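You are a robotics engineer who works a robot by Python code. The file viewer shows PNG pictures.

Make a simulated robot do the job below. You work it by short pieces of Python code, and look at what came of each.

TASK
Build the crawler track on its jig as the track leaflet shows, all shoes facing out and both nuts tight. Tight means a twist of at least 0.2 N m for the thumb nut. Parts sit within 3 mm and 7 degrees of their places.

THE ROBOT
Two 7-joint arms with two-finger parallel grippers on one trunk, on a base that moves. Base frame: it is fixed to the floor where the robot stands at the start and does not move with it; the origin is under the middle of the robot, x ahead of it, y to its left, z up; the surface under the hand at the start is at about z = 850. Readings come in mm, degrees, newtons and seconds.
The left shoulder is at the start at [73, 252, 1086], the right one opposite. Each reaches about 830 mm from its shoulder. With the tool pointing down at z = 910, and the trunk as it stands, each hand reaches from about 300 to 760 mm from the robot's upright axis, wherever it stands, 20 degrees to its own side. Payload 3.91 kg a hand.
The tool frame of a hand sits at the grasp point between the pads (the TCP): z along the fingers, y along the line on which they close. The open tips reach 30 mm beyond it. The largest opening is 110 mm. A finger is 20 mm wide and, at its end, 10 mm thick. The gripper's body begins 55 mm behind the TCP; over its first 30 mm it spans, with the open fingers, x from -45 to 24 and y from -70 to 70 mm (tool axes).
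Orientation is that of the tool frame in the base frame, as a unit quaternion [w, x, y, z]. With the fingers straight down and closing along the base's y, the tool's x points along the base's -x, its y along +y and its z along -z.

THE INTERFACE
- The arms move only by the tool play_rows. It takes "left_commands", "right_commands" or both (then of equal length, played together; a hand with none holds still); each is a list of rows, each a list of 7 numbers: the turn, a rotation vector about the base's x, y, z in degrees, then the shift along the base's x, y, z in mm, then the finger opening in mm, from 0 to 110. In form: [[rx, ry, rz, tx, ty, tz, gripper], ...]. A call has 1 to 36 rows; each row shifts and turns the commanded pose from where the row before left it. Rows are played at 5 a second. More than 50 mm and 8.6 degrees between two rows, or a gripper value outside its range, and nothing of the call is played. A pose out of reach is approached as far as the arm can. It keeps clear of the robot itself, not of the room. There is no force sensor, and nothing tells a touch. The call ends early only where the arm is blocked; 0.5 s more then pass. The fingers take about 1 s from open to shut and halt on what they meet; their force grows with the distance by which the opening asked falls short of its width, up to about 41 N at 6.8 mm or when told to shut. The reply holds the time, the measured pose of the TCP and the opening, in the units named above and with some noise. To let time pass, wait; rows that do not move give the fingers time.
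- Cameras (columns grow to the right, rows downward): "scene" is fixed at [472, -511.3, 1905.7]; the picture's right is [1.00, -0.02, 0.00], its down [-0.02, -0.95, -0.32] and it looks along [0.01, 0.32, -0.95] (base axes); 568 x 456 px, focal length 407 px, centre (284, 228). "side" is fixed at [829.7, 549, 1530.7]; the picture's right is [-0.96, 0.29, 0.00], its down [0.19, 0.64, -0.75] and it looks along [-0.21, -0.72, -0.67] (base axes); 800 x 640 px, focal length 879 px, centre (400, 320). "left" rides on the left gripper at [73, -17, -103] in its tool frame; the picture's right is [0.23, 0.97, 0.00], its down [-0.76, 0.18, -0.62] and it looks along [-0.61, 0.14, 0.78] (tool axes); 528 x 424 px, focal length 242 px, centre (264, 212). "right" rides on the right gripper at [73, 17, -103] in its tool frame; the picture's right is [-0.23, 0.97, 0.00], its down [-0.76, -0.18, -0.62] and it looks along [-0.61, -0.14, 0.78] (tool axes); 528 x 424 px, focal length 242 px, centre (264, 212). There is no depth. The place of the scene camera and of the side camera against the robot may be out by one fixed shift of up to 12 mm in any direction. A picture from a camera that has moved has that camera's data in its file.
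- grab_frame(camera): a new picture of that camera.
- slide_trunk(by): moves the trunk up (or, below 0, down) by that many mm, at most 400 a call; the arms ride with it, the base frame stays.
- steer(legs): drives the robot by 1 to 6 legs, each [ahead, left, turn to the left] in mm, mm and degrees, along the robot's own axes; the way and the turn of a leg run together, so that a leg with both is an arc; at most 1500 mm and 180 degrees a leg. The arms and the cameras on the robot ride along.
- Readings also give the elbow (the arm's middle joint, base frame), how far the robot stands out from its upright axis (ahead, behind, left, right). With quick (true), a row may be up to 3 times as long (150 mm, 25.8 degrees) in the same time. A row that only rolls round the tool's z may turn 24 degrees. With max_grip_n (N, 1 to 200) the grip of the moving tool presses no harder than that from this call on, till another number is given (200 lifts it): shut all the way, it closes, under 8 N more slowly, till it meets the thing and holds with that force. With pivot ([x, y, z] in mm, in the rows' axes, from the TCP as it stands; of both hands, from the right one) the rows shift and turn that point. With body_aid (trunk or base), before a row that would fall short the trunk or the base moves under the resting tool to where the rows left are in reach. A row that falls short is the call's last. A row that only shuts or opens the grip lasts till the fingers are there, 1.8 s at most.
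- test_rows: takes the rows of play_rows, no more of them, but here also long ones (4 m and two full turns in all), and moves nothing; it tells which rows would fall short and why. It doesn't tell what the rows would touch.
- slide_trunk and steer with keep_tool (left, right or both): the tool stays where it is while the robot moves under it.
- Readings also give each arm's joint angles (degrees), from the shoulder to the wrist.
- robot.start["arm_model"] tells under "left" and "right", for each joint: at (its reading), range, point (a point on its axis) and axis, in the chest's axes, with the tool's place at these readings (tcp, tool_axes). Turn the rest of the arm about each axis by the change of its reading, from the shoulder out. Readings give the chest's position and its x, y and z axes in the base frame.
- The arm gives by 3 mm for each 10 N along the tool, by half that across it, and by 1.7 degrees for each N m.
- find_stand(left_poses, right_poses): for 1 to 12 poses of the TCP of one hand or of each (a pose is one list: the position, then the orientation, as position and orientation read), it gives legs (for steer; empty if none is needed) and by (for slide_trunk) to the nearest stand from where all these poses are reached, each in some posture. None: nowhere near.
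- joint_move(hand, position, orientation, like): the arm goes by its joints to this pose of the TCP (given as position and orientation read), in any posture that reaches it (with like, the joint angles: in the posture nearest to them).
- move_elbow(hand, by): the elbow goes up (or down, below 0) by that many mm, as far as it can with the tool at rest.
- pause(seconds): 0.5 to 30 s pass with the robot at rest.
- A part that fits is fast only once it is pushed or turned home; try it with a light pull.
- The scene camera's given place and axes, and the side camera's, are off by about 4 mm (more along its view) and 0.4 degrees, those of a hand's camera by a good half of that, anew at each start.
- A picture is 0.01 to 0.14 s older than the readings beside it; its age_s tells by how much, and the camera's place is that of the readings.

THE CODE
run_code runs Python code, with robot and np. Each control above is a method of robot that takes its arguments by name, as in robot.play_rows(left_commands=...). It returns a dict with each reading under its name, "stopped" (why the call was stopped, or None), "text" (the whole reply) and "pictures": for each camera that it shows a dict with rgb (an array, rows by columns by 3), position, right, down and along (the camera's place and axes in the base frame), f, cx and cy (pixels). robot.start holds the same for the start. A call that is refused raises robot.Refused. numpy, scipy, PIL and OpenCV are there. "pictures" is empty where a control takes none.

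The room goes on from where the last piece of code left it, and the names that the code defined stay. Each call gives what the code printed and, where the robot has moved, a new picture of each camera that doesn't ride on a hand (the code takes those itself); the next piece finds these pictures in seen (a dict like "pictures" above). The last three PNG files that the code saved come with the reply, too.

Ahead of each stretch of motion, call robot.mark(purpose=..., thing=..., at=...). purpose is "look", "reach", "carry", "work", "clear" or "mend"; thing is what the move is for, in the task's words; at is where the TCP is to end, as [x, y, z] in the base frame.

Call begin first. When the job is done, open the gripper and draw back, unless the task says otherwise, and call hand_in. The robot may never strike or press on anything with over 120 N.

Request:
begin()

```text
The code runs in /workdir/runs/start0.
t: 0.0
left_position: [477.9, 160.9, 1124.6]
left_orientation: [0.0, 0.0, 1.0, 0.0]
left_width: 109.7
left_joint angles: [136.4, 32.8, -71.0, 96.0, -72.4, 115.2, -110.5]
left_elbow: [353.6, 409.3, 1175.7]
right_position: [340.0, -133.9, 1081.2]
right_orientation: [-0.001, 0.0, 1.0, 0.0]
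right_width: 110.1
right_joint angles: [126.0, 31.9, -57.2, 125.8, -63.7, 115.2, -78.8]
right_elbow: [366.2, -405.3, 1128.4]
trunk travel left (down, up): [-350.0, 164.0]
robot x, y, heading: [0.0, 2.2, 0.1]
stands out: [525.0, 306.0, 483.0, 482.0]
chest position: [56.8, 0.6, 1097.3]
chest axes: [[0.8595, 0.0, -0.5112], [0.0, 1.0, 0.0], [0.5112, 0.0, 0.8595]]
at 0 s; pictures: scene, side
```

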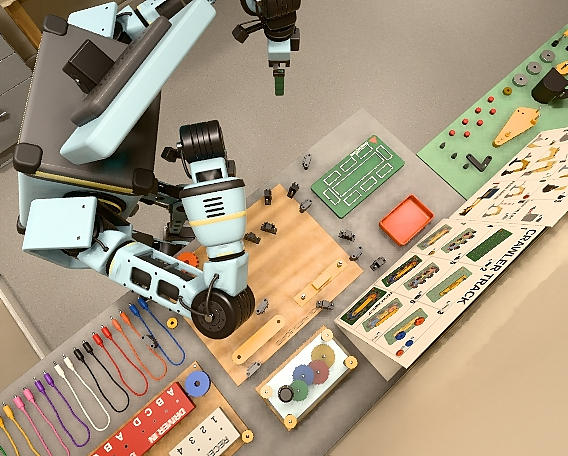

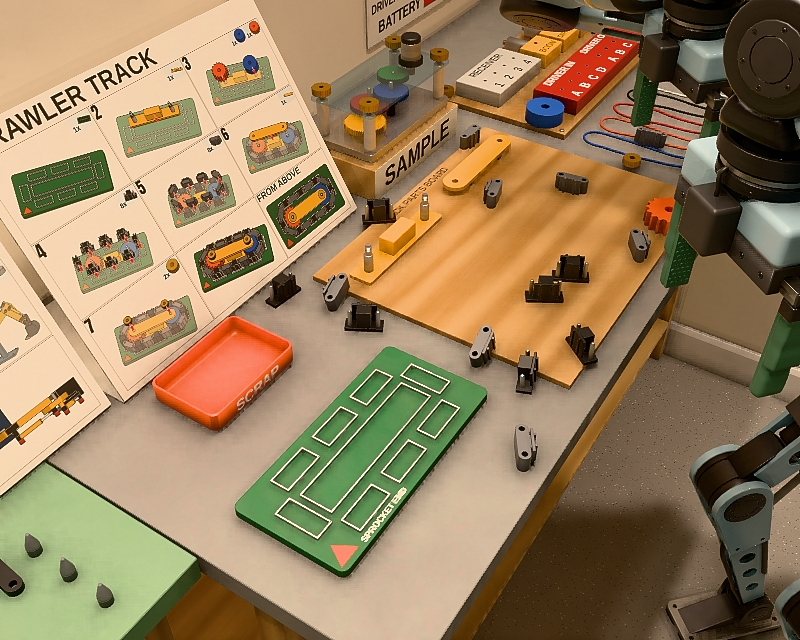

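```python
from PIL import Image
import cv2, os
print(robot.start.keys())
print(robot.start['text'])
print(robot.start['arm_model'])
P={}
for c in ['scene','side','left','right']:
    r=robot.grab_frame(camera=c)
    P[c]=r['pictures'][c]
    print(c,{k:v for k,v in P[c].items() if k!='rgb'})
    Image.fromarray(P[c]['rgb']).save(f'{c}0.png')
def crop(p,box,s,name):
    im=Image.fromarray(p['rgb'] if isinstance(p,dict) else p).crop(box)
    im=im.resize((int(im.width*s),int(im.height*s)),Image.LANCZOS); im.save(name)
crop(P['side'],(0,0,380,400),3.5,'leaf.png')
print(os.getcwd())
```

```text
dict_keys(['stopped', 'text', 't', 'left_position', 'left_orientation', 'left_width', 'left_joint angles', 'left_elbow', 'right_position', 'right_orientation', 'right_width', 'right_joint angles', 'right_elbow', 'trunk travel left (down, up)', 'robot x, y, heading', 'stands out', 'chest position', 'chest axes', 'pictures', 'arm_model'])
t: 0.0
left_position: [477.9, 160.9, 1124.6]
left_orientation: [0.0, 0.0, 1.0, 0.0]
left_width: 109.7
left_joint angles: [136.4, 32.8, -71.0, 96.0, -72.4, 115.2, -110.5]
left_elbow: [353.6, 409.3, 1175.7]
right_position: [340.0, -133.9, 1081.2]
right_orientation: [-0.001, 0.0, 1.0, 0.0]
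right_width: 110.1
right_joint angles: [126.0, 31.9, -57.2, 125.8, -63.7, 115.2, -78.8]
right_elbow: [366.2, -405.3, 1128.4]
trunk travel left (down, up): [-350.0, 164.0]
robot x, y, heading: [0.0, 2.2, 0.1]
stands out: [525.0, 306.0, 483.0, 482.0]
chest position: [56.8, 0.6, 1097.3]
chest axes: [[0.8595, 0.0, -0.5112], [0.0, 1.0, 0.0], [0.5112, 0.0, 0.8595]]
{'left': {'at': [136.39, 32.78, -71.0, 96.03, -72.44, 115.16, -110.51], 'range': [[-66.0, 170.0], [-23.0, 147.0], [-147.0, 147.0], [2.0, 144.0], [-164.0, 164.0], [-115.0, 115.0], [-172.0, 172.0]], 'point': [[20.0, 182.0, 0.0], [20.0, 252.0, 0.0], [77.9, 306.1, 60.8], [216.5, 408.4, 220.4], [239.7, 338.7, 292.4], [251.3, 161.7, 402.7], [279.4, 161.7, 355.4]], 'axis': [[0.0, -1.0, 0.0], [-0.7241, 0.0, 0.6897], [-0.5799, -0.5415, -0.6087], [0.8062, -0.2737, -0.5245], [-0.0558, 0.8474, -0.528], [0.8048, 0.3512, 0.4785], [-0.5111, 0.0002, 0.8595]], 'slides': [False, False, False, False, False, False, False], 'tcp': [348.4, 161.7, 239.4], 'tool_axes': [[-0.8595, -0.0008, -0.5111], [-0.0006, 1.0, -0.0006], [0.5111, -0.0002, -0.8595]]}, 'right': {'at': [125.95, 31.91, -57.24, 125.8, -63.7, 115.16, -78.82], 'range': [[-66.0, 170.0], [-23.0, 147.0], [-147.0, 147.0], [2.0, 144.0], [-164.0, 164.0], [-115.0, 115.0], [-172.0, 172.0]], 'point': [[20.0, -182.0, 0.0], [20.0, -252.0, 0.0], [88.6, -304.8, 49.8], [250.0, -406.5, 186.8], [231.3, -319.5, 238.3], [154.4, -134.0, 295.8], [182.6, -134.0, 248.6]], 'axis': [[0.0, -1.0, 0.0], [0.5871, 0.0, -0.8095], [0.6872, -0.5286, 0.4984], [-0.7253, -0.4593, 0.5129], [-0.3678, 0.8882, 0.2754], [-0.8431, -0.1935, -0.5017], [0.5115, -0.0005, -0.8593]], 'slides': [False, False, False, False, False, False, False], 'tcp': [251.6, -134.1, 132.6], 'tool_axes': [[-0.8593, 0.0004, -0.5115], [0.0006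, 1.0, -0.0002], [0.5115, -0.0005, -0.8593]]}}
scene {'position': array([ 472. , -511.3, 1905.7]), 'right': array([ 0.9998, -0.0203,  0.    ]), 'down': array([-0.0192, -0.9465, -0.3223]), 'along': array([ 0.0065,  0.3222, -0.9466]), 'f': 407.2, 'cx': 284.0, 'cy': 228.0, 'age_s': 0.048}
side {'position': array([ 829.7,  549. , 1530.7]), 'right': array([-0.9582,  0.2861,  0.    ]), 'down': array([ 0.1903,  0.6372, -0.7469]), 'along': array([-0.2137, -0.7156, -0.665 ]), 'f': 879.2, 'cx': 400.0, 'cy': 320.0, 'age_s': 0.097}
left {'position': array([ 405.4,  143.4, 1226.3]), 'right': array([-2.290e-01,  9.735e-01,  3.000e-04]), 'down': array([0.7613, 0.1788, 0.6232]), 'along': array([ 0.6065,  0.1429, -0.782 ]), 'f': 241.6, 'cx': 264.0, 'cy': 212.0, 'age_s': 0.034}
right {'position': array([ 267.9, -116.6, 1183.7]), 'right': array([ 2.276e-01,  9.738e-01, -2.000e-04]), 'down': array([ 0.7612, -0.1778,  0.6237]), 'along': array([ 0.6072, -0.1421, -0.7817]), 'f': 241.6, 'cx': 264.0, 'cy': 212.0, 'age_s': 0.039}
/workdir/runs/start0
at 0 s; pictures: left0.png, right0.png, leaf.png
```

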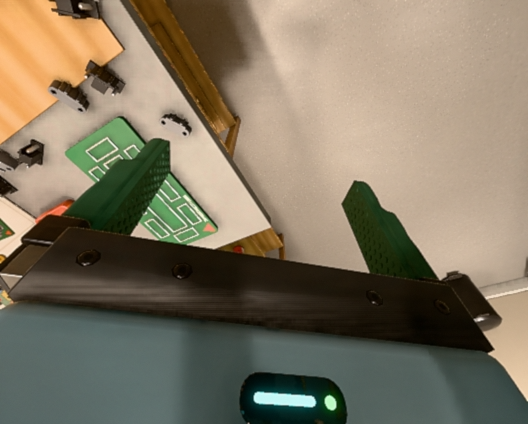

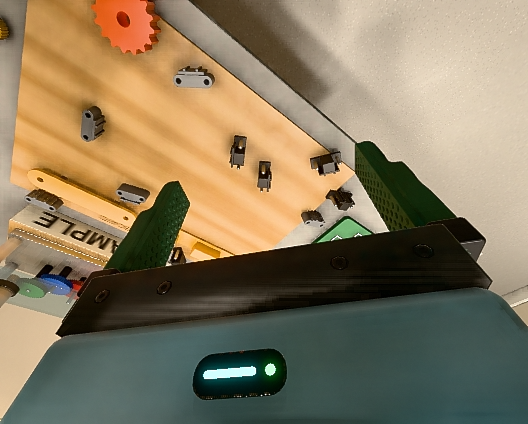

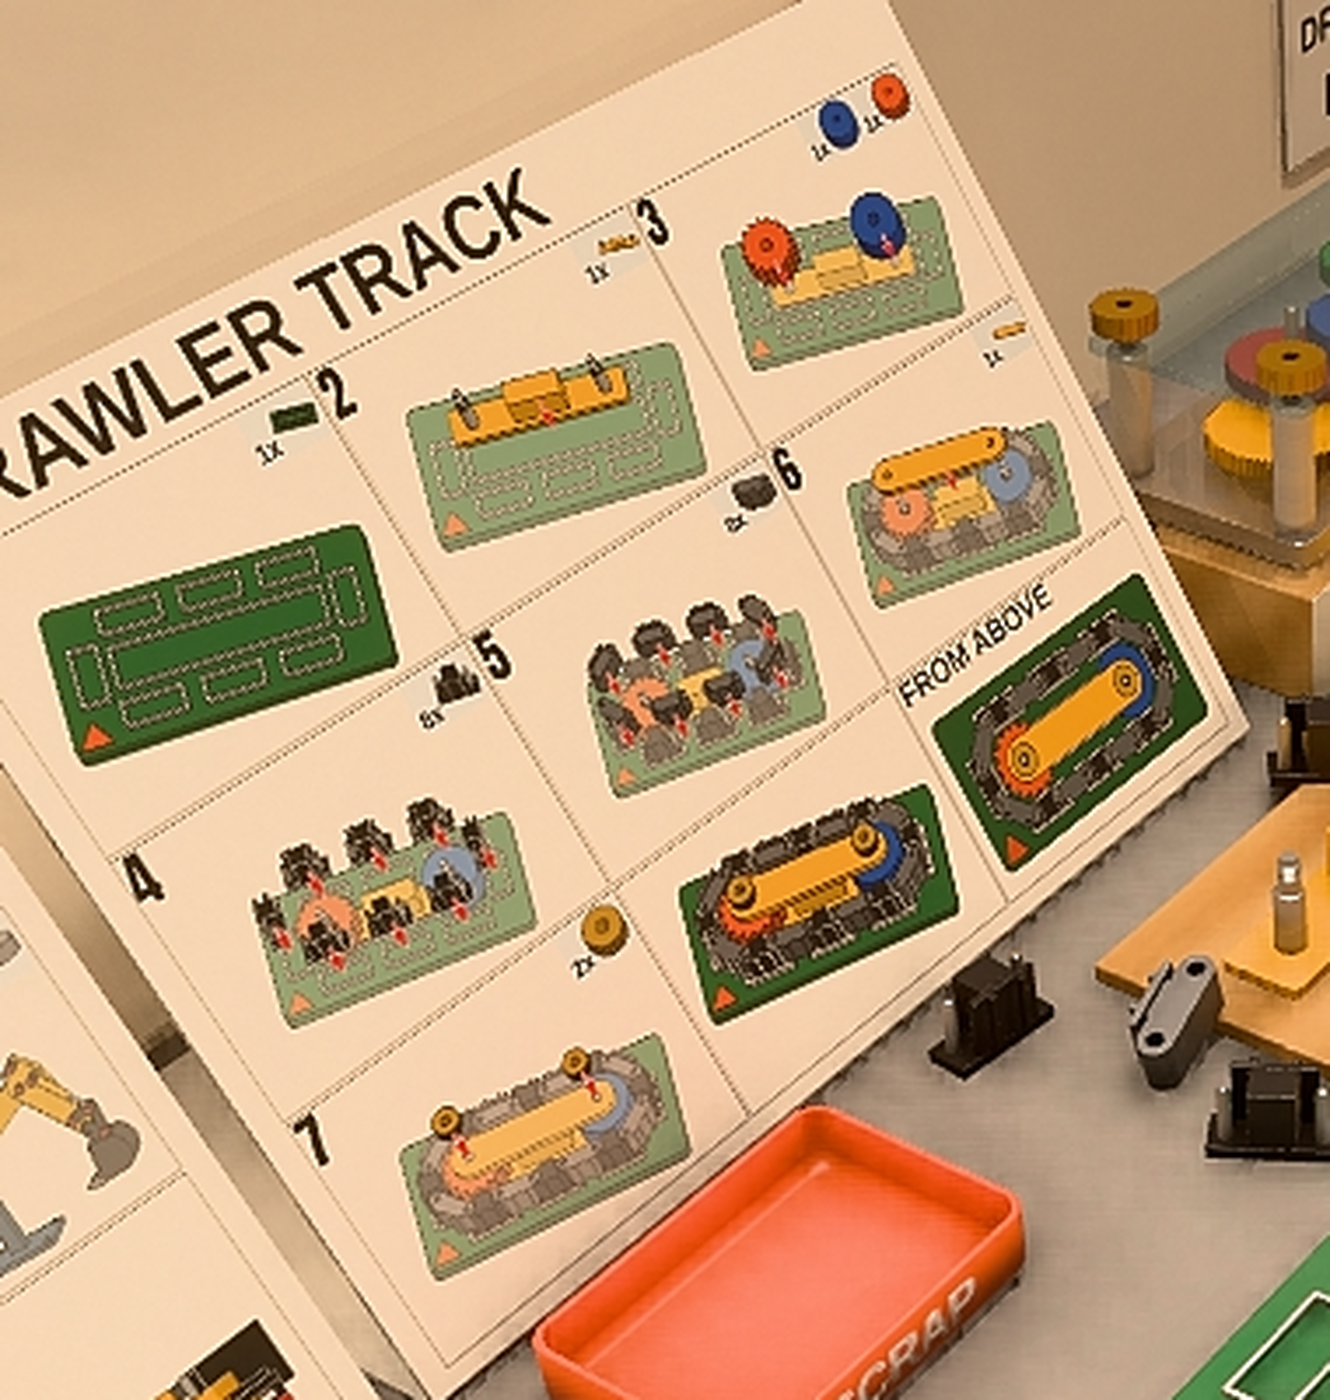

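```python
def grab(c,n=1):
    acc=None
    for i in range(n):
        p=robot.grab_frame(camera=c)['pictures'][c]
        acc=p['rgb'].astype(float) if acc is None else acc+p['rgb']
    p=dict(p); p['rgb']=np.clip(acc/n+0.5,0,255).astype(np.uint8); return p
S0=grab('side',8); C0=grab('scene',8); L0=grab('left',6); R0=grab('right',6)
crop(S0,(250,100,700,500),3.2,'a.png')
crop(C0,(130,120,450,440),4.5,'b.png')
crop(S0,(170,150,370,320),7,'c.png')
```

```text
at 0 s; pictures: a.png, b.png, c.png
```

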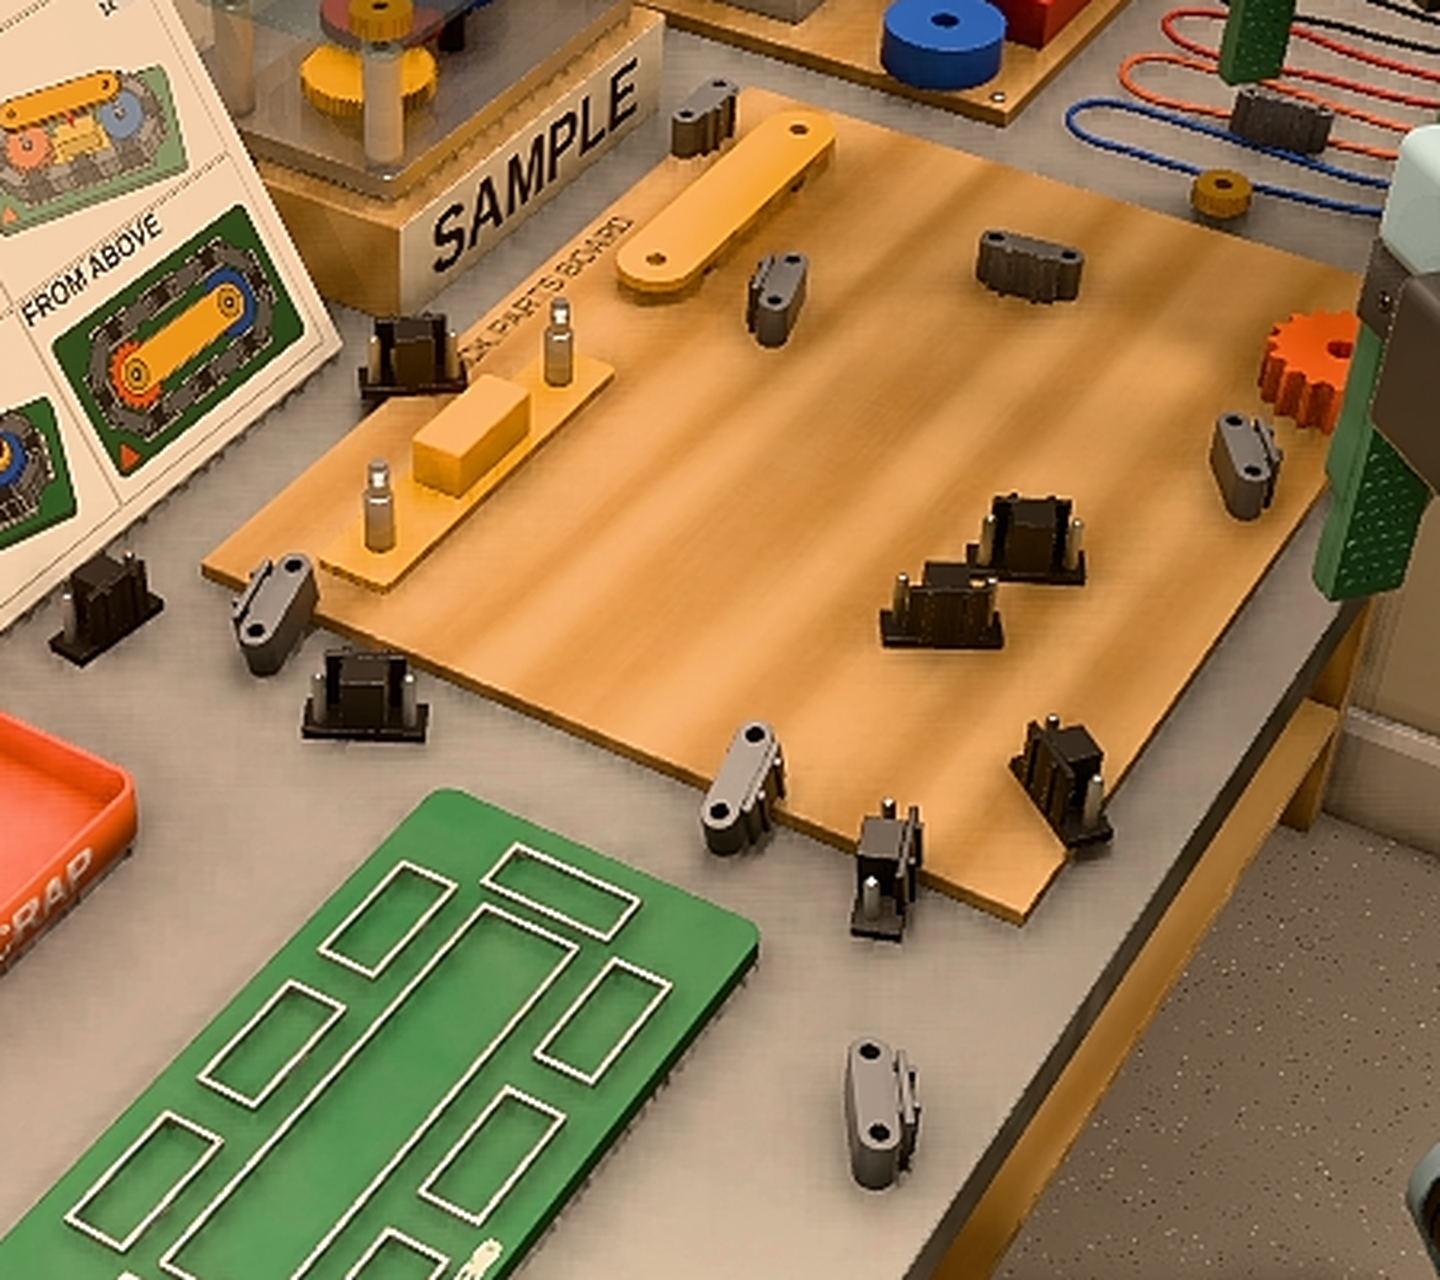

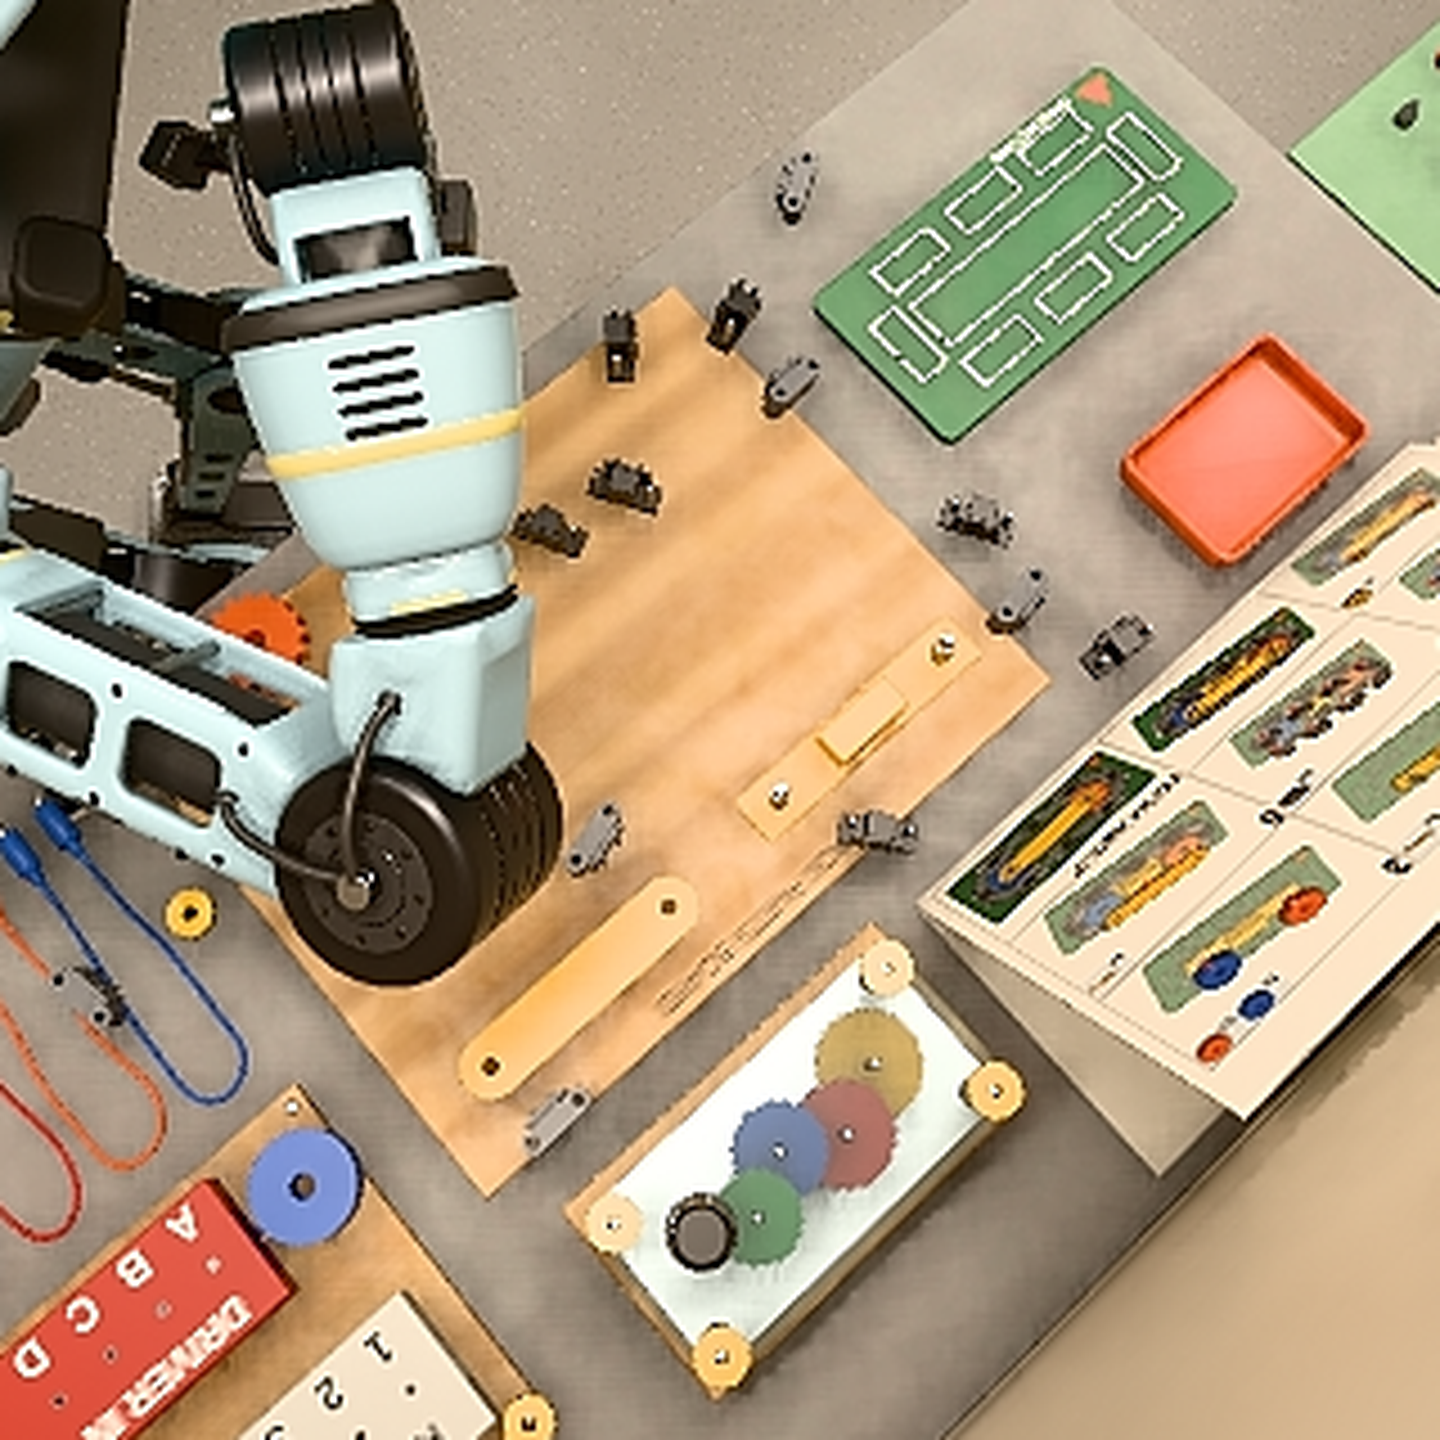

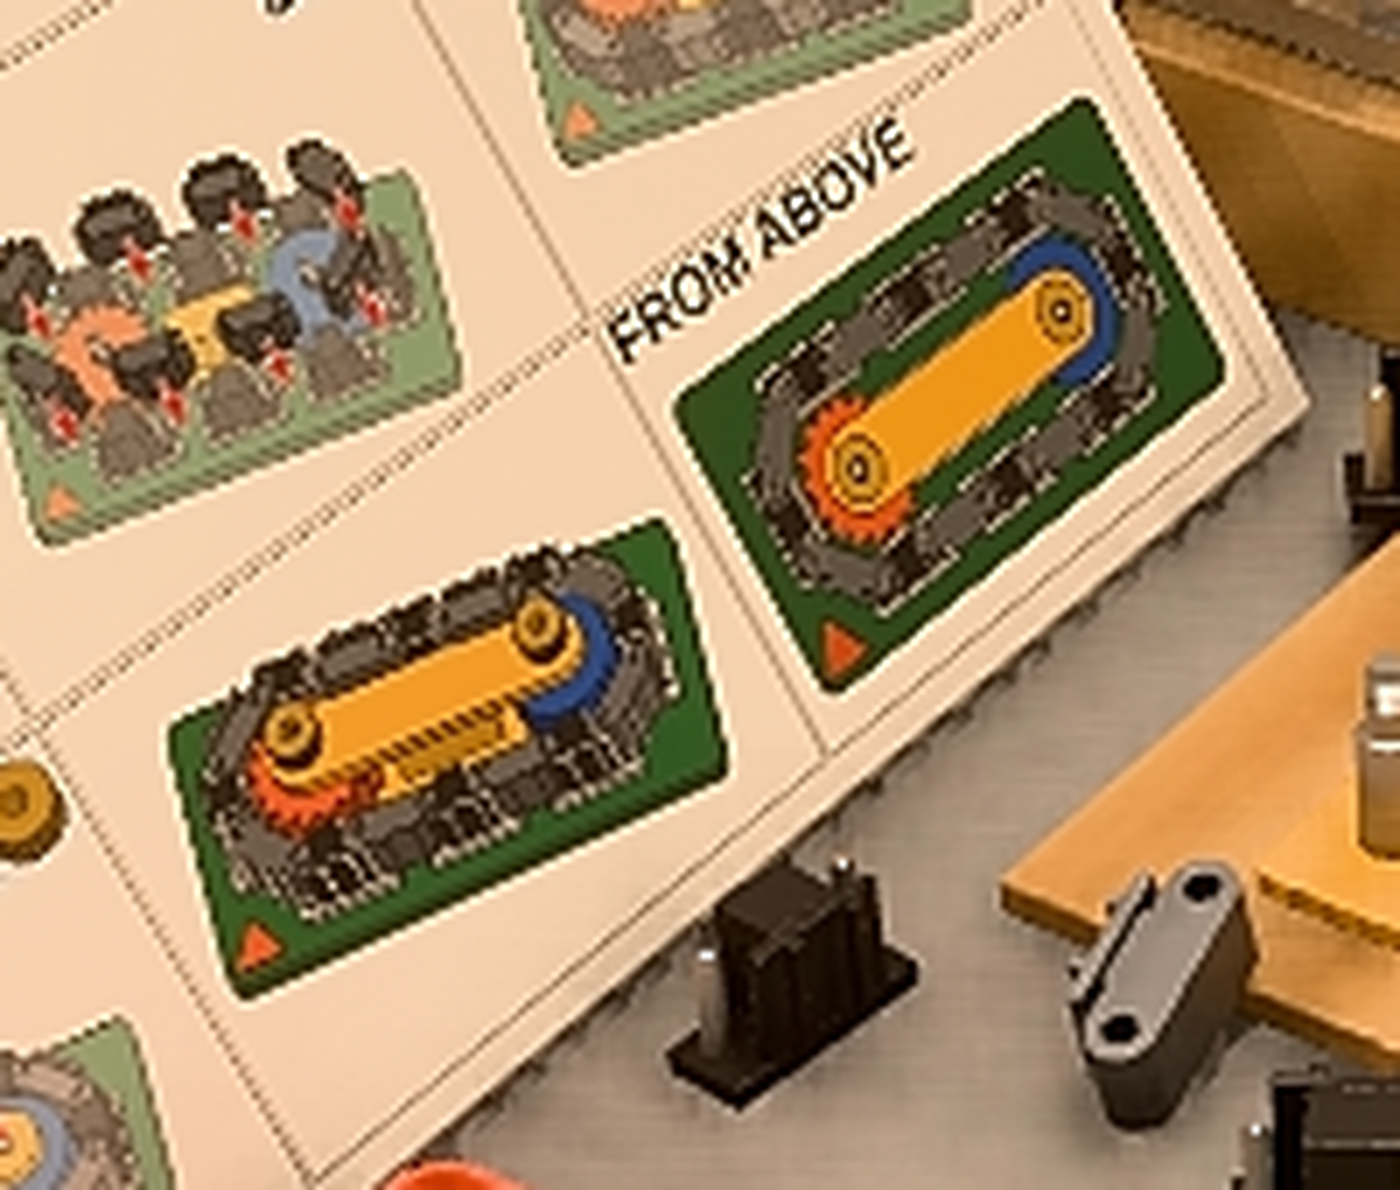

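```python
def ray(p,u,v):
    d=p['along']+p['right']*(u-p['cx'])/p['f']+p['down']*(v-p['cy'])/p['f']; return d/np.linalg.norm(d)
def onz(p,u,v,z):
    d=ray(p,u,v); return p['position']+d*(z-p['position'][2])/d[2]
def proj(p,X):
    X=np.asarray(X,float)-p['position']
    z=X@p['along']; return np.stack([p['cx']+p['f']*(X@p['right'])/z,p['cy']+p['f']*(X@p['down'])/z],-1)
def tri(obs):
    A=np.zeros((3,3));b=np.zeros(3)
    for p,u,v in obs:
        d=ray(p,u,v);M=np.eye(3)-np.outer(d,d);A+=M;b+=M@p['position']
    X=np.linalg.solve(A,b); return X,[np.round(proj(p,X)-[u,v],1) for p,u,v in obs]
def ortho(p,x0,x1,y0,y1,z,s,grid=50,name=None,off=0.5):
    xs=np.arange(x0,x1,1/s); ys=np.arange(y1,y0,-1/s)
    X,Y=np.meshgrid(xs,ys); uv=proj(p,np.stack([X,Y,np.full_like(X,z)],-1)).astype(np.float32)-off
    im=cv2.remap(p['rgb'],uv[...,0],uv[...,1],cv2.INTER_CUBIC)
    if grid:
        for x in np.arange(np.ceil(x0/grid)*grid,x1,grid):
            c=int((x-x0)*s); cv2.line(im,(c,0),(c,14),(0,0,255),1); cv2.putText(im,str(int(x)),(c+2,26),0,0.45,(0,0,255),1)
            for y in np.arange(np.ceil(y0/grid)*grid,y1,grid):
                r=int((y1-y)*s); cv2.drawMarker(im,(c,r),(0,0,255),cv2.MARKER_CROSS,7,1)
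        for y in np.arange(np.ceil(y0/grid)*grid,y1,grid):
            r=int((y1-y)*s); cv2.putText(im,str(int(y)),(2,r-2),0,0.45,(0,0,255),1)
    if name: Image.fromarray(im).save(name)
    return im
ortho(C0,0,900,-750,200,850,1.5,name='a.png');ortho(S0,0,900,-750,200,850,1.5,name='b.png')
crop(R0,(0,0,400,320),3.6,'c.png')
```

```text
at 0 s; pictures: a.png, b.png, c.png
```

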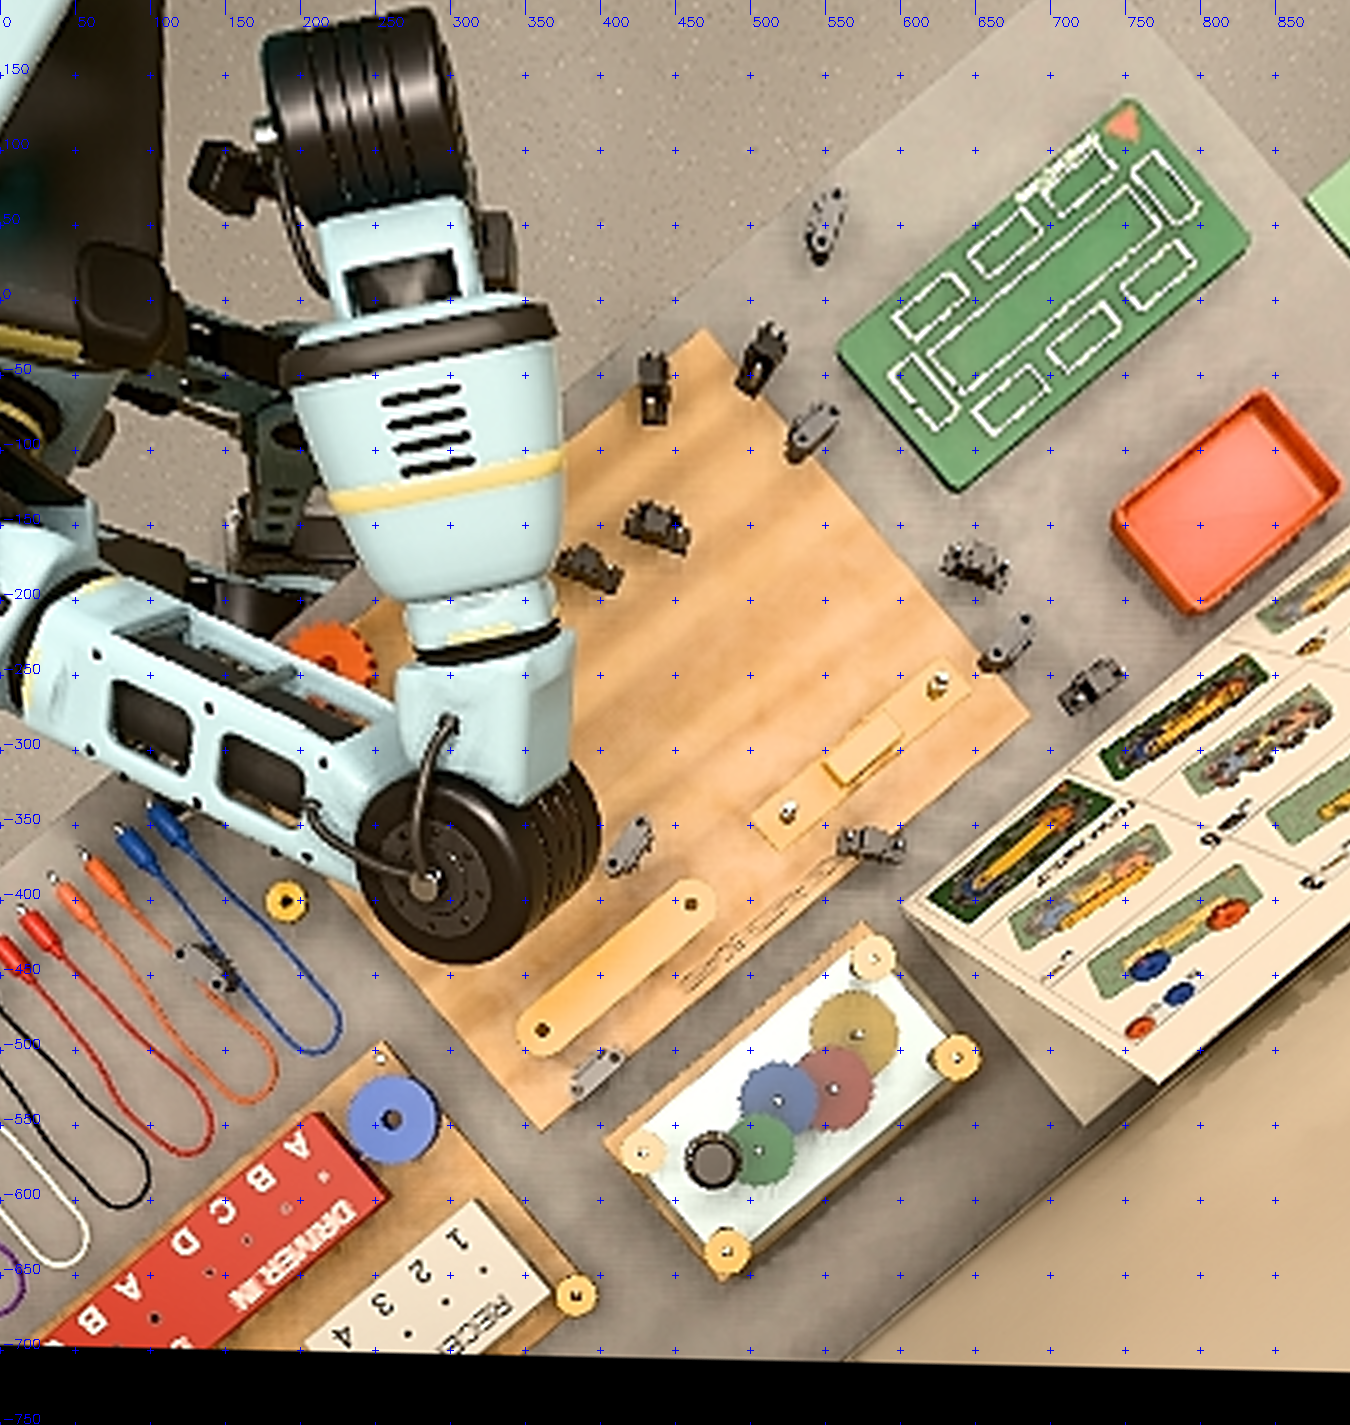

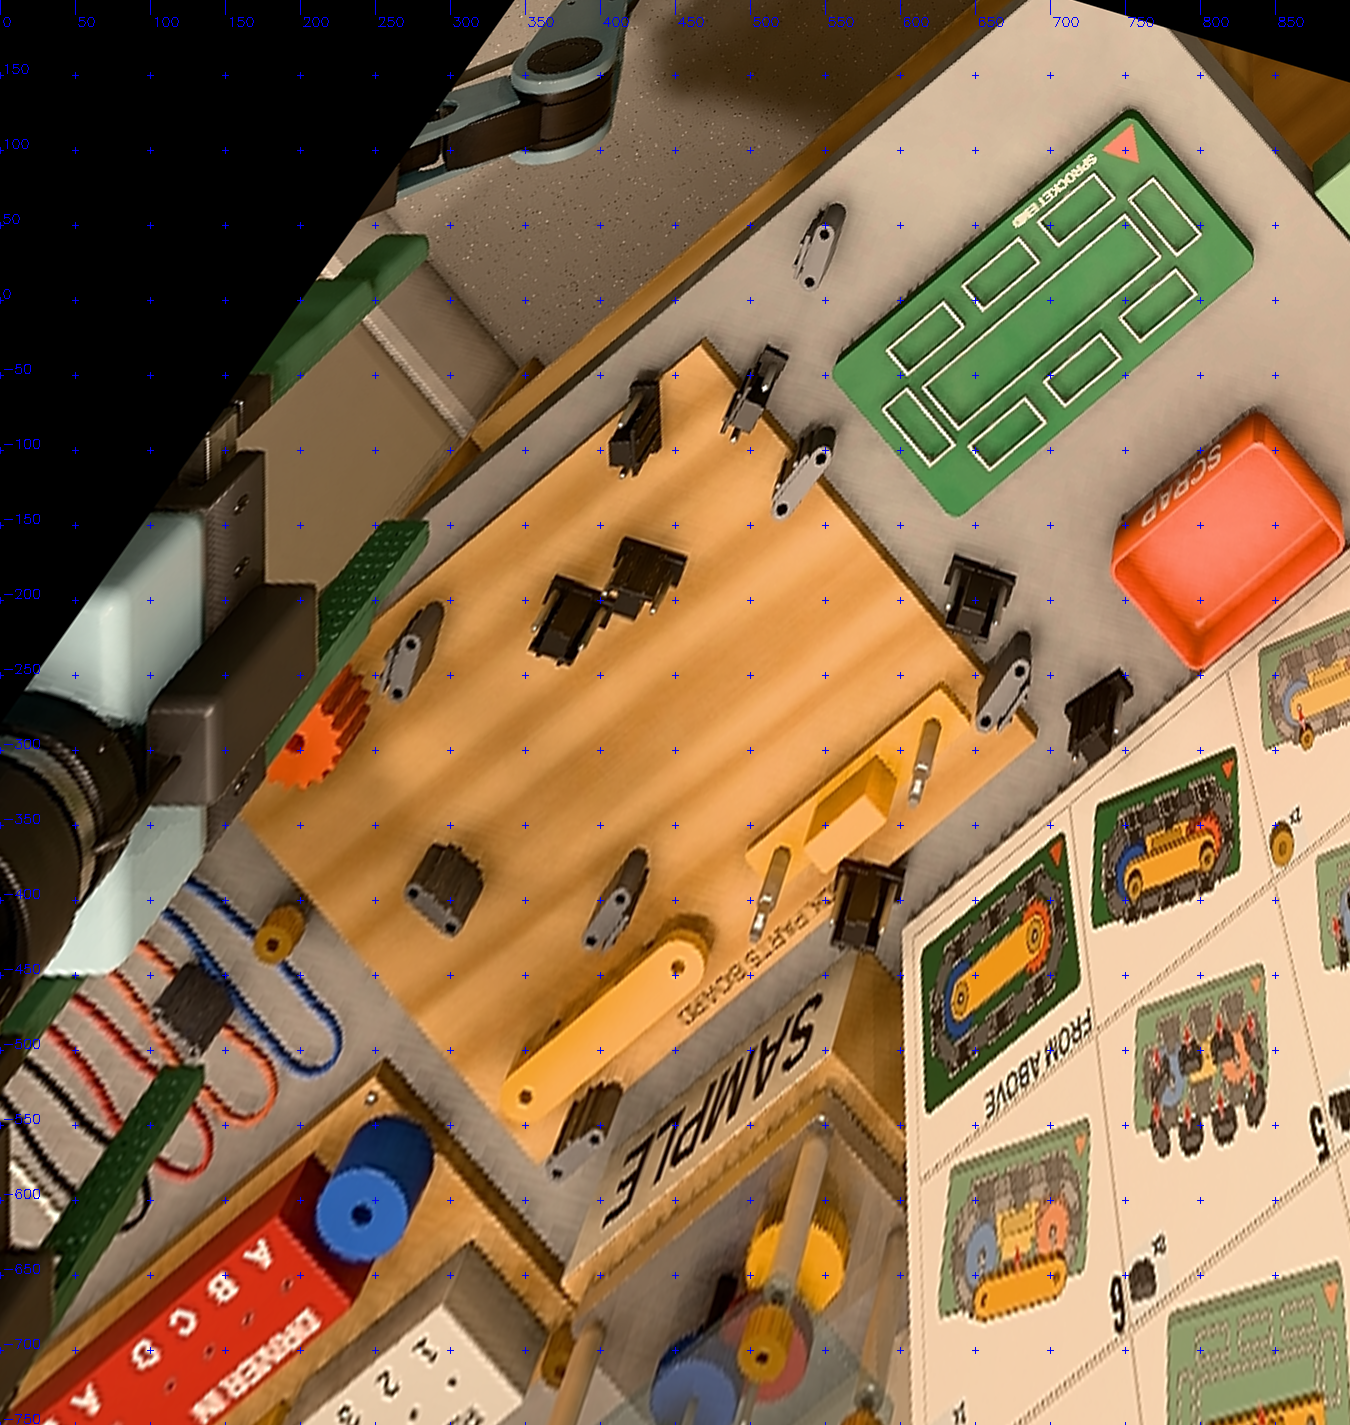

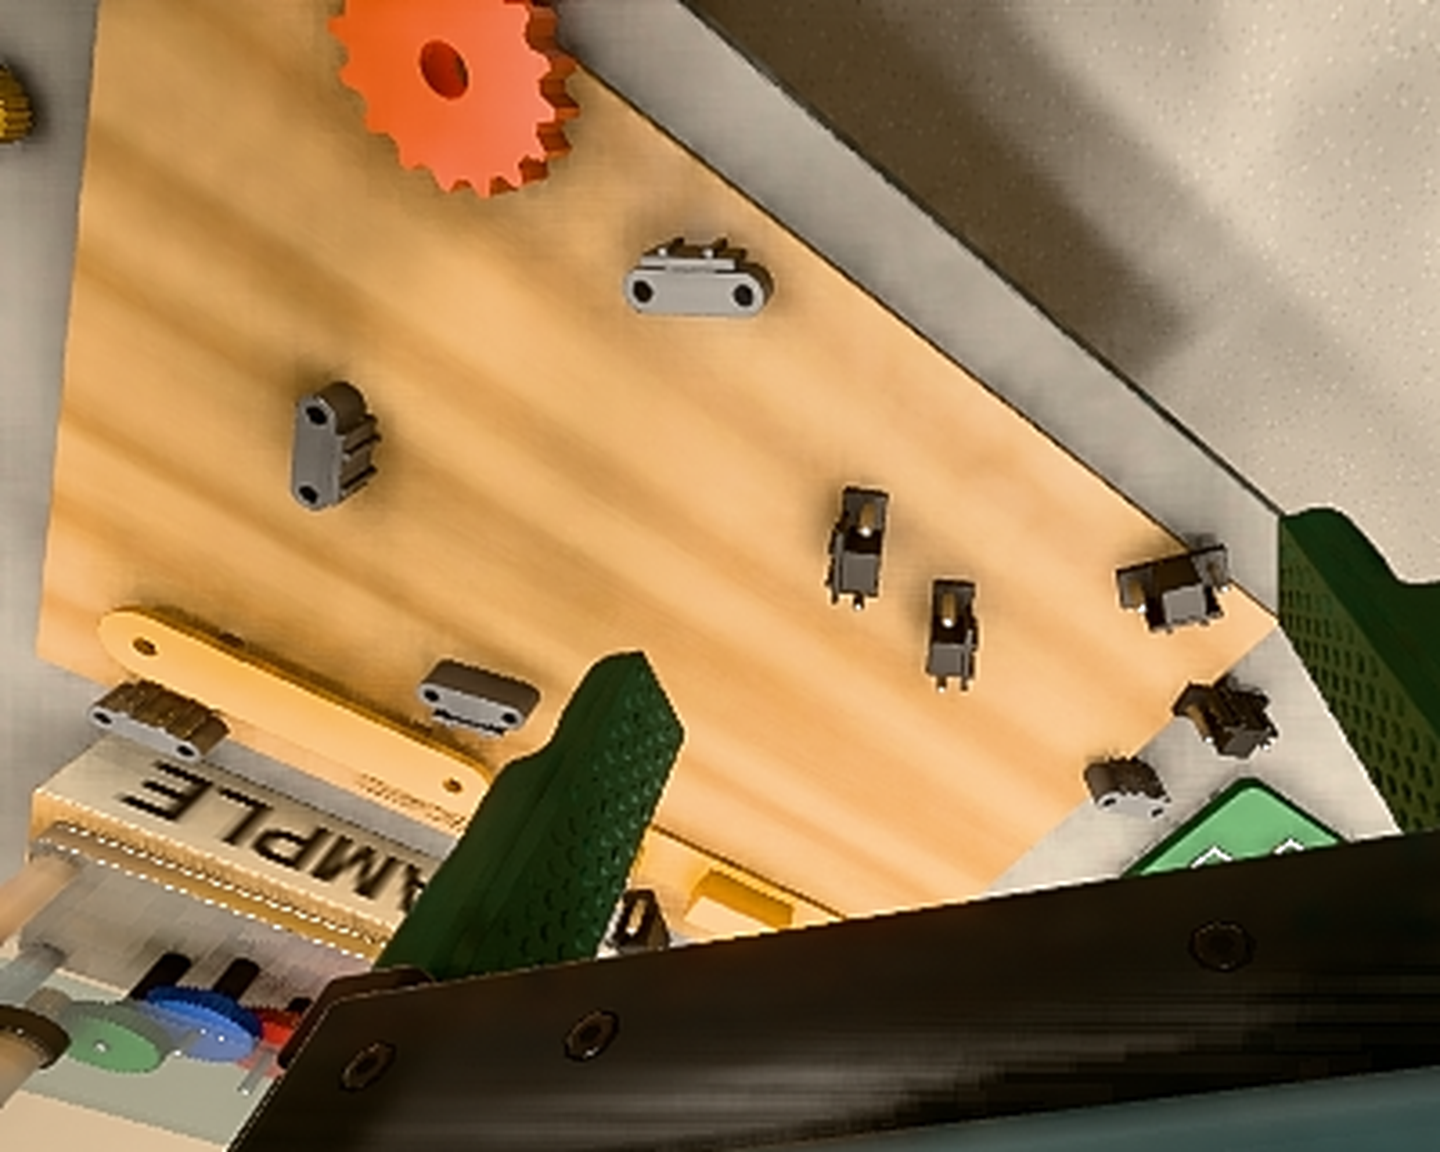

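```python
crop(C0,(0,230,300,456),4.6,'a.png')
crop(S0,(420,0,800,280),3.8,'b.png')
crop(C0,(284,0,568,300),4.6,'c.png')
```

```text
at 0 s; pictures: a.png, b.png, c.png
```

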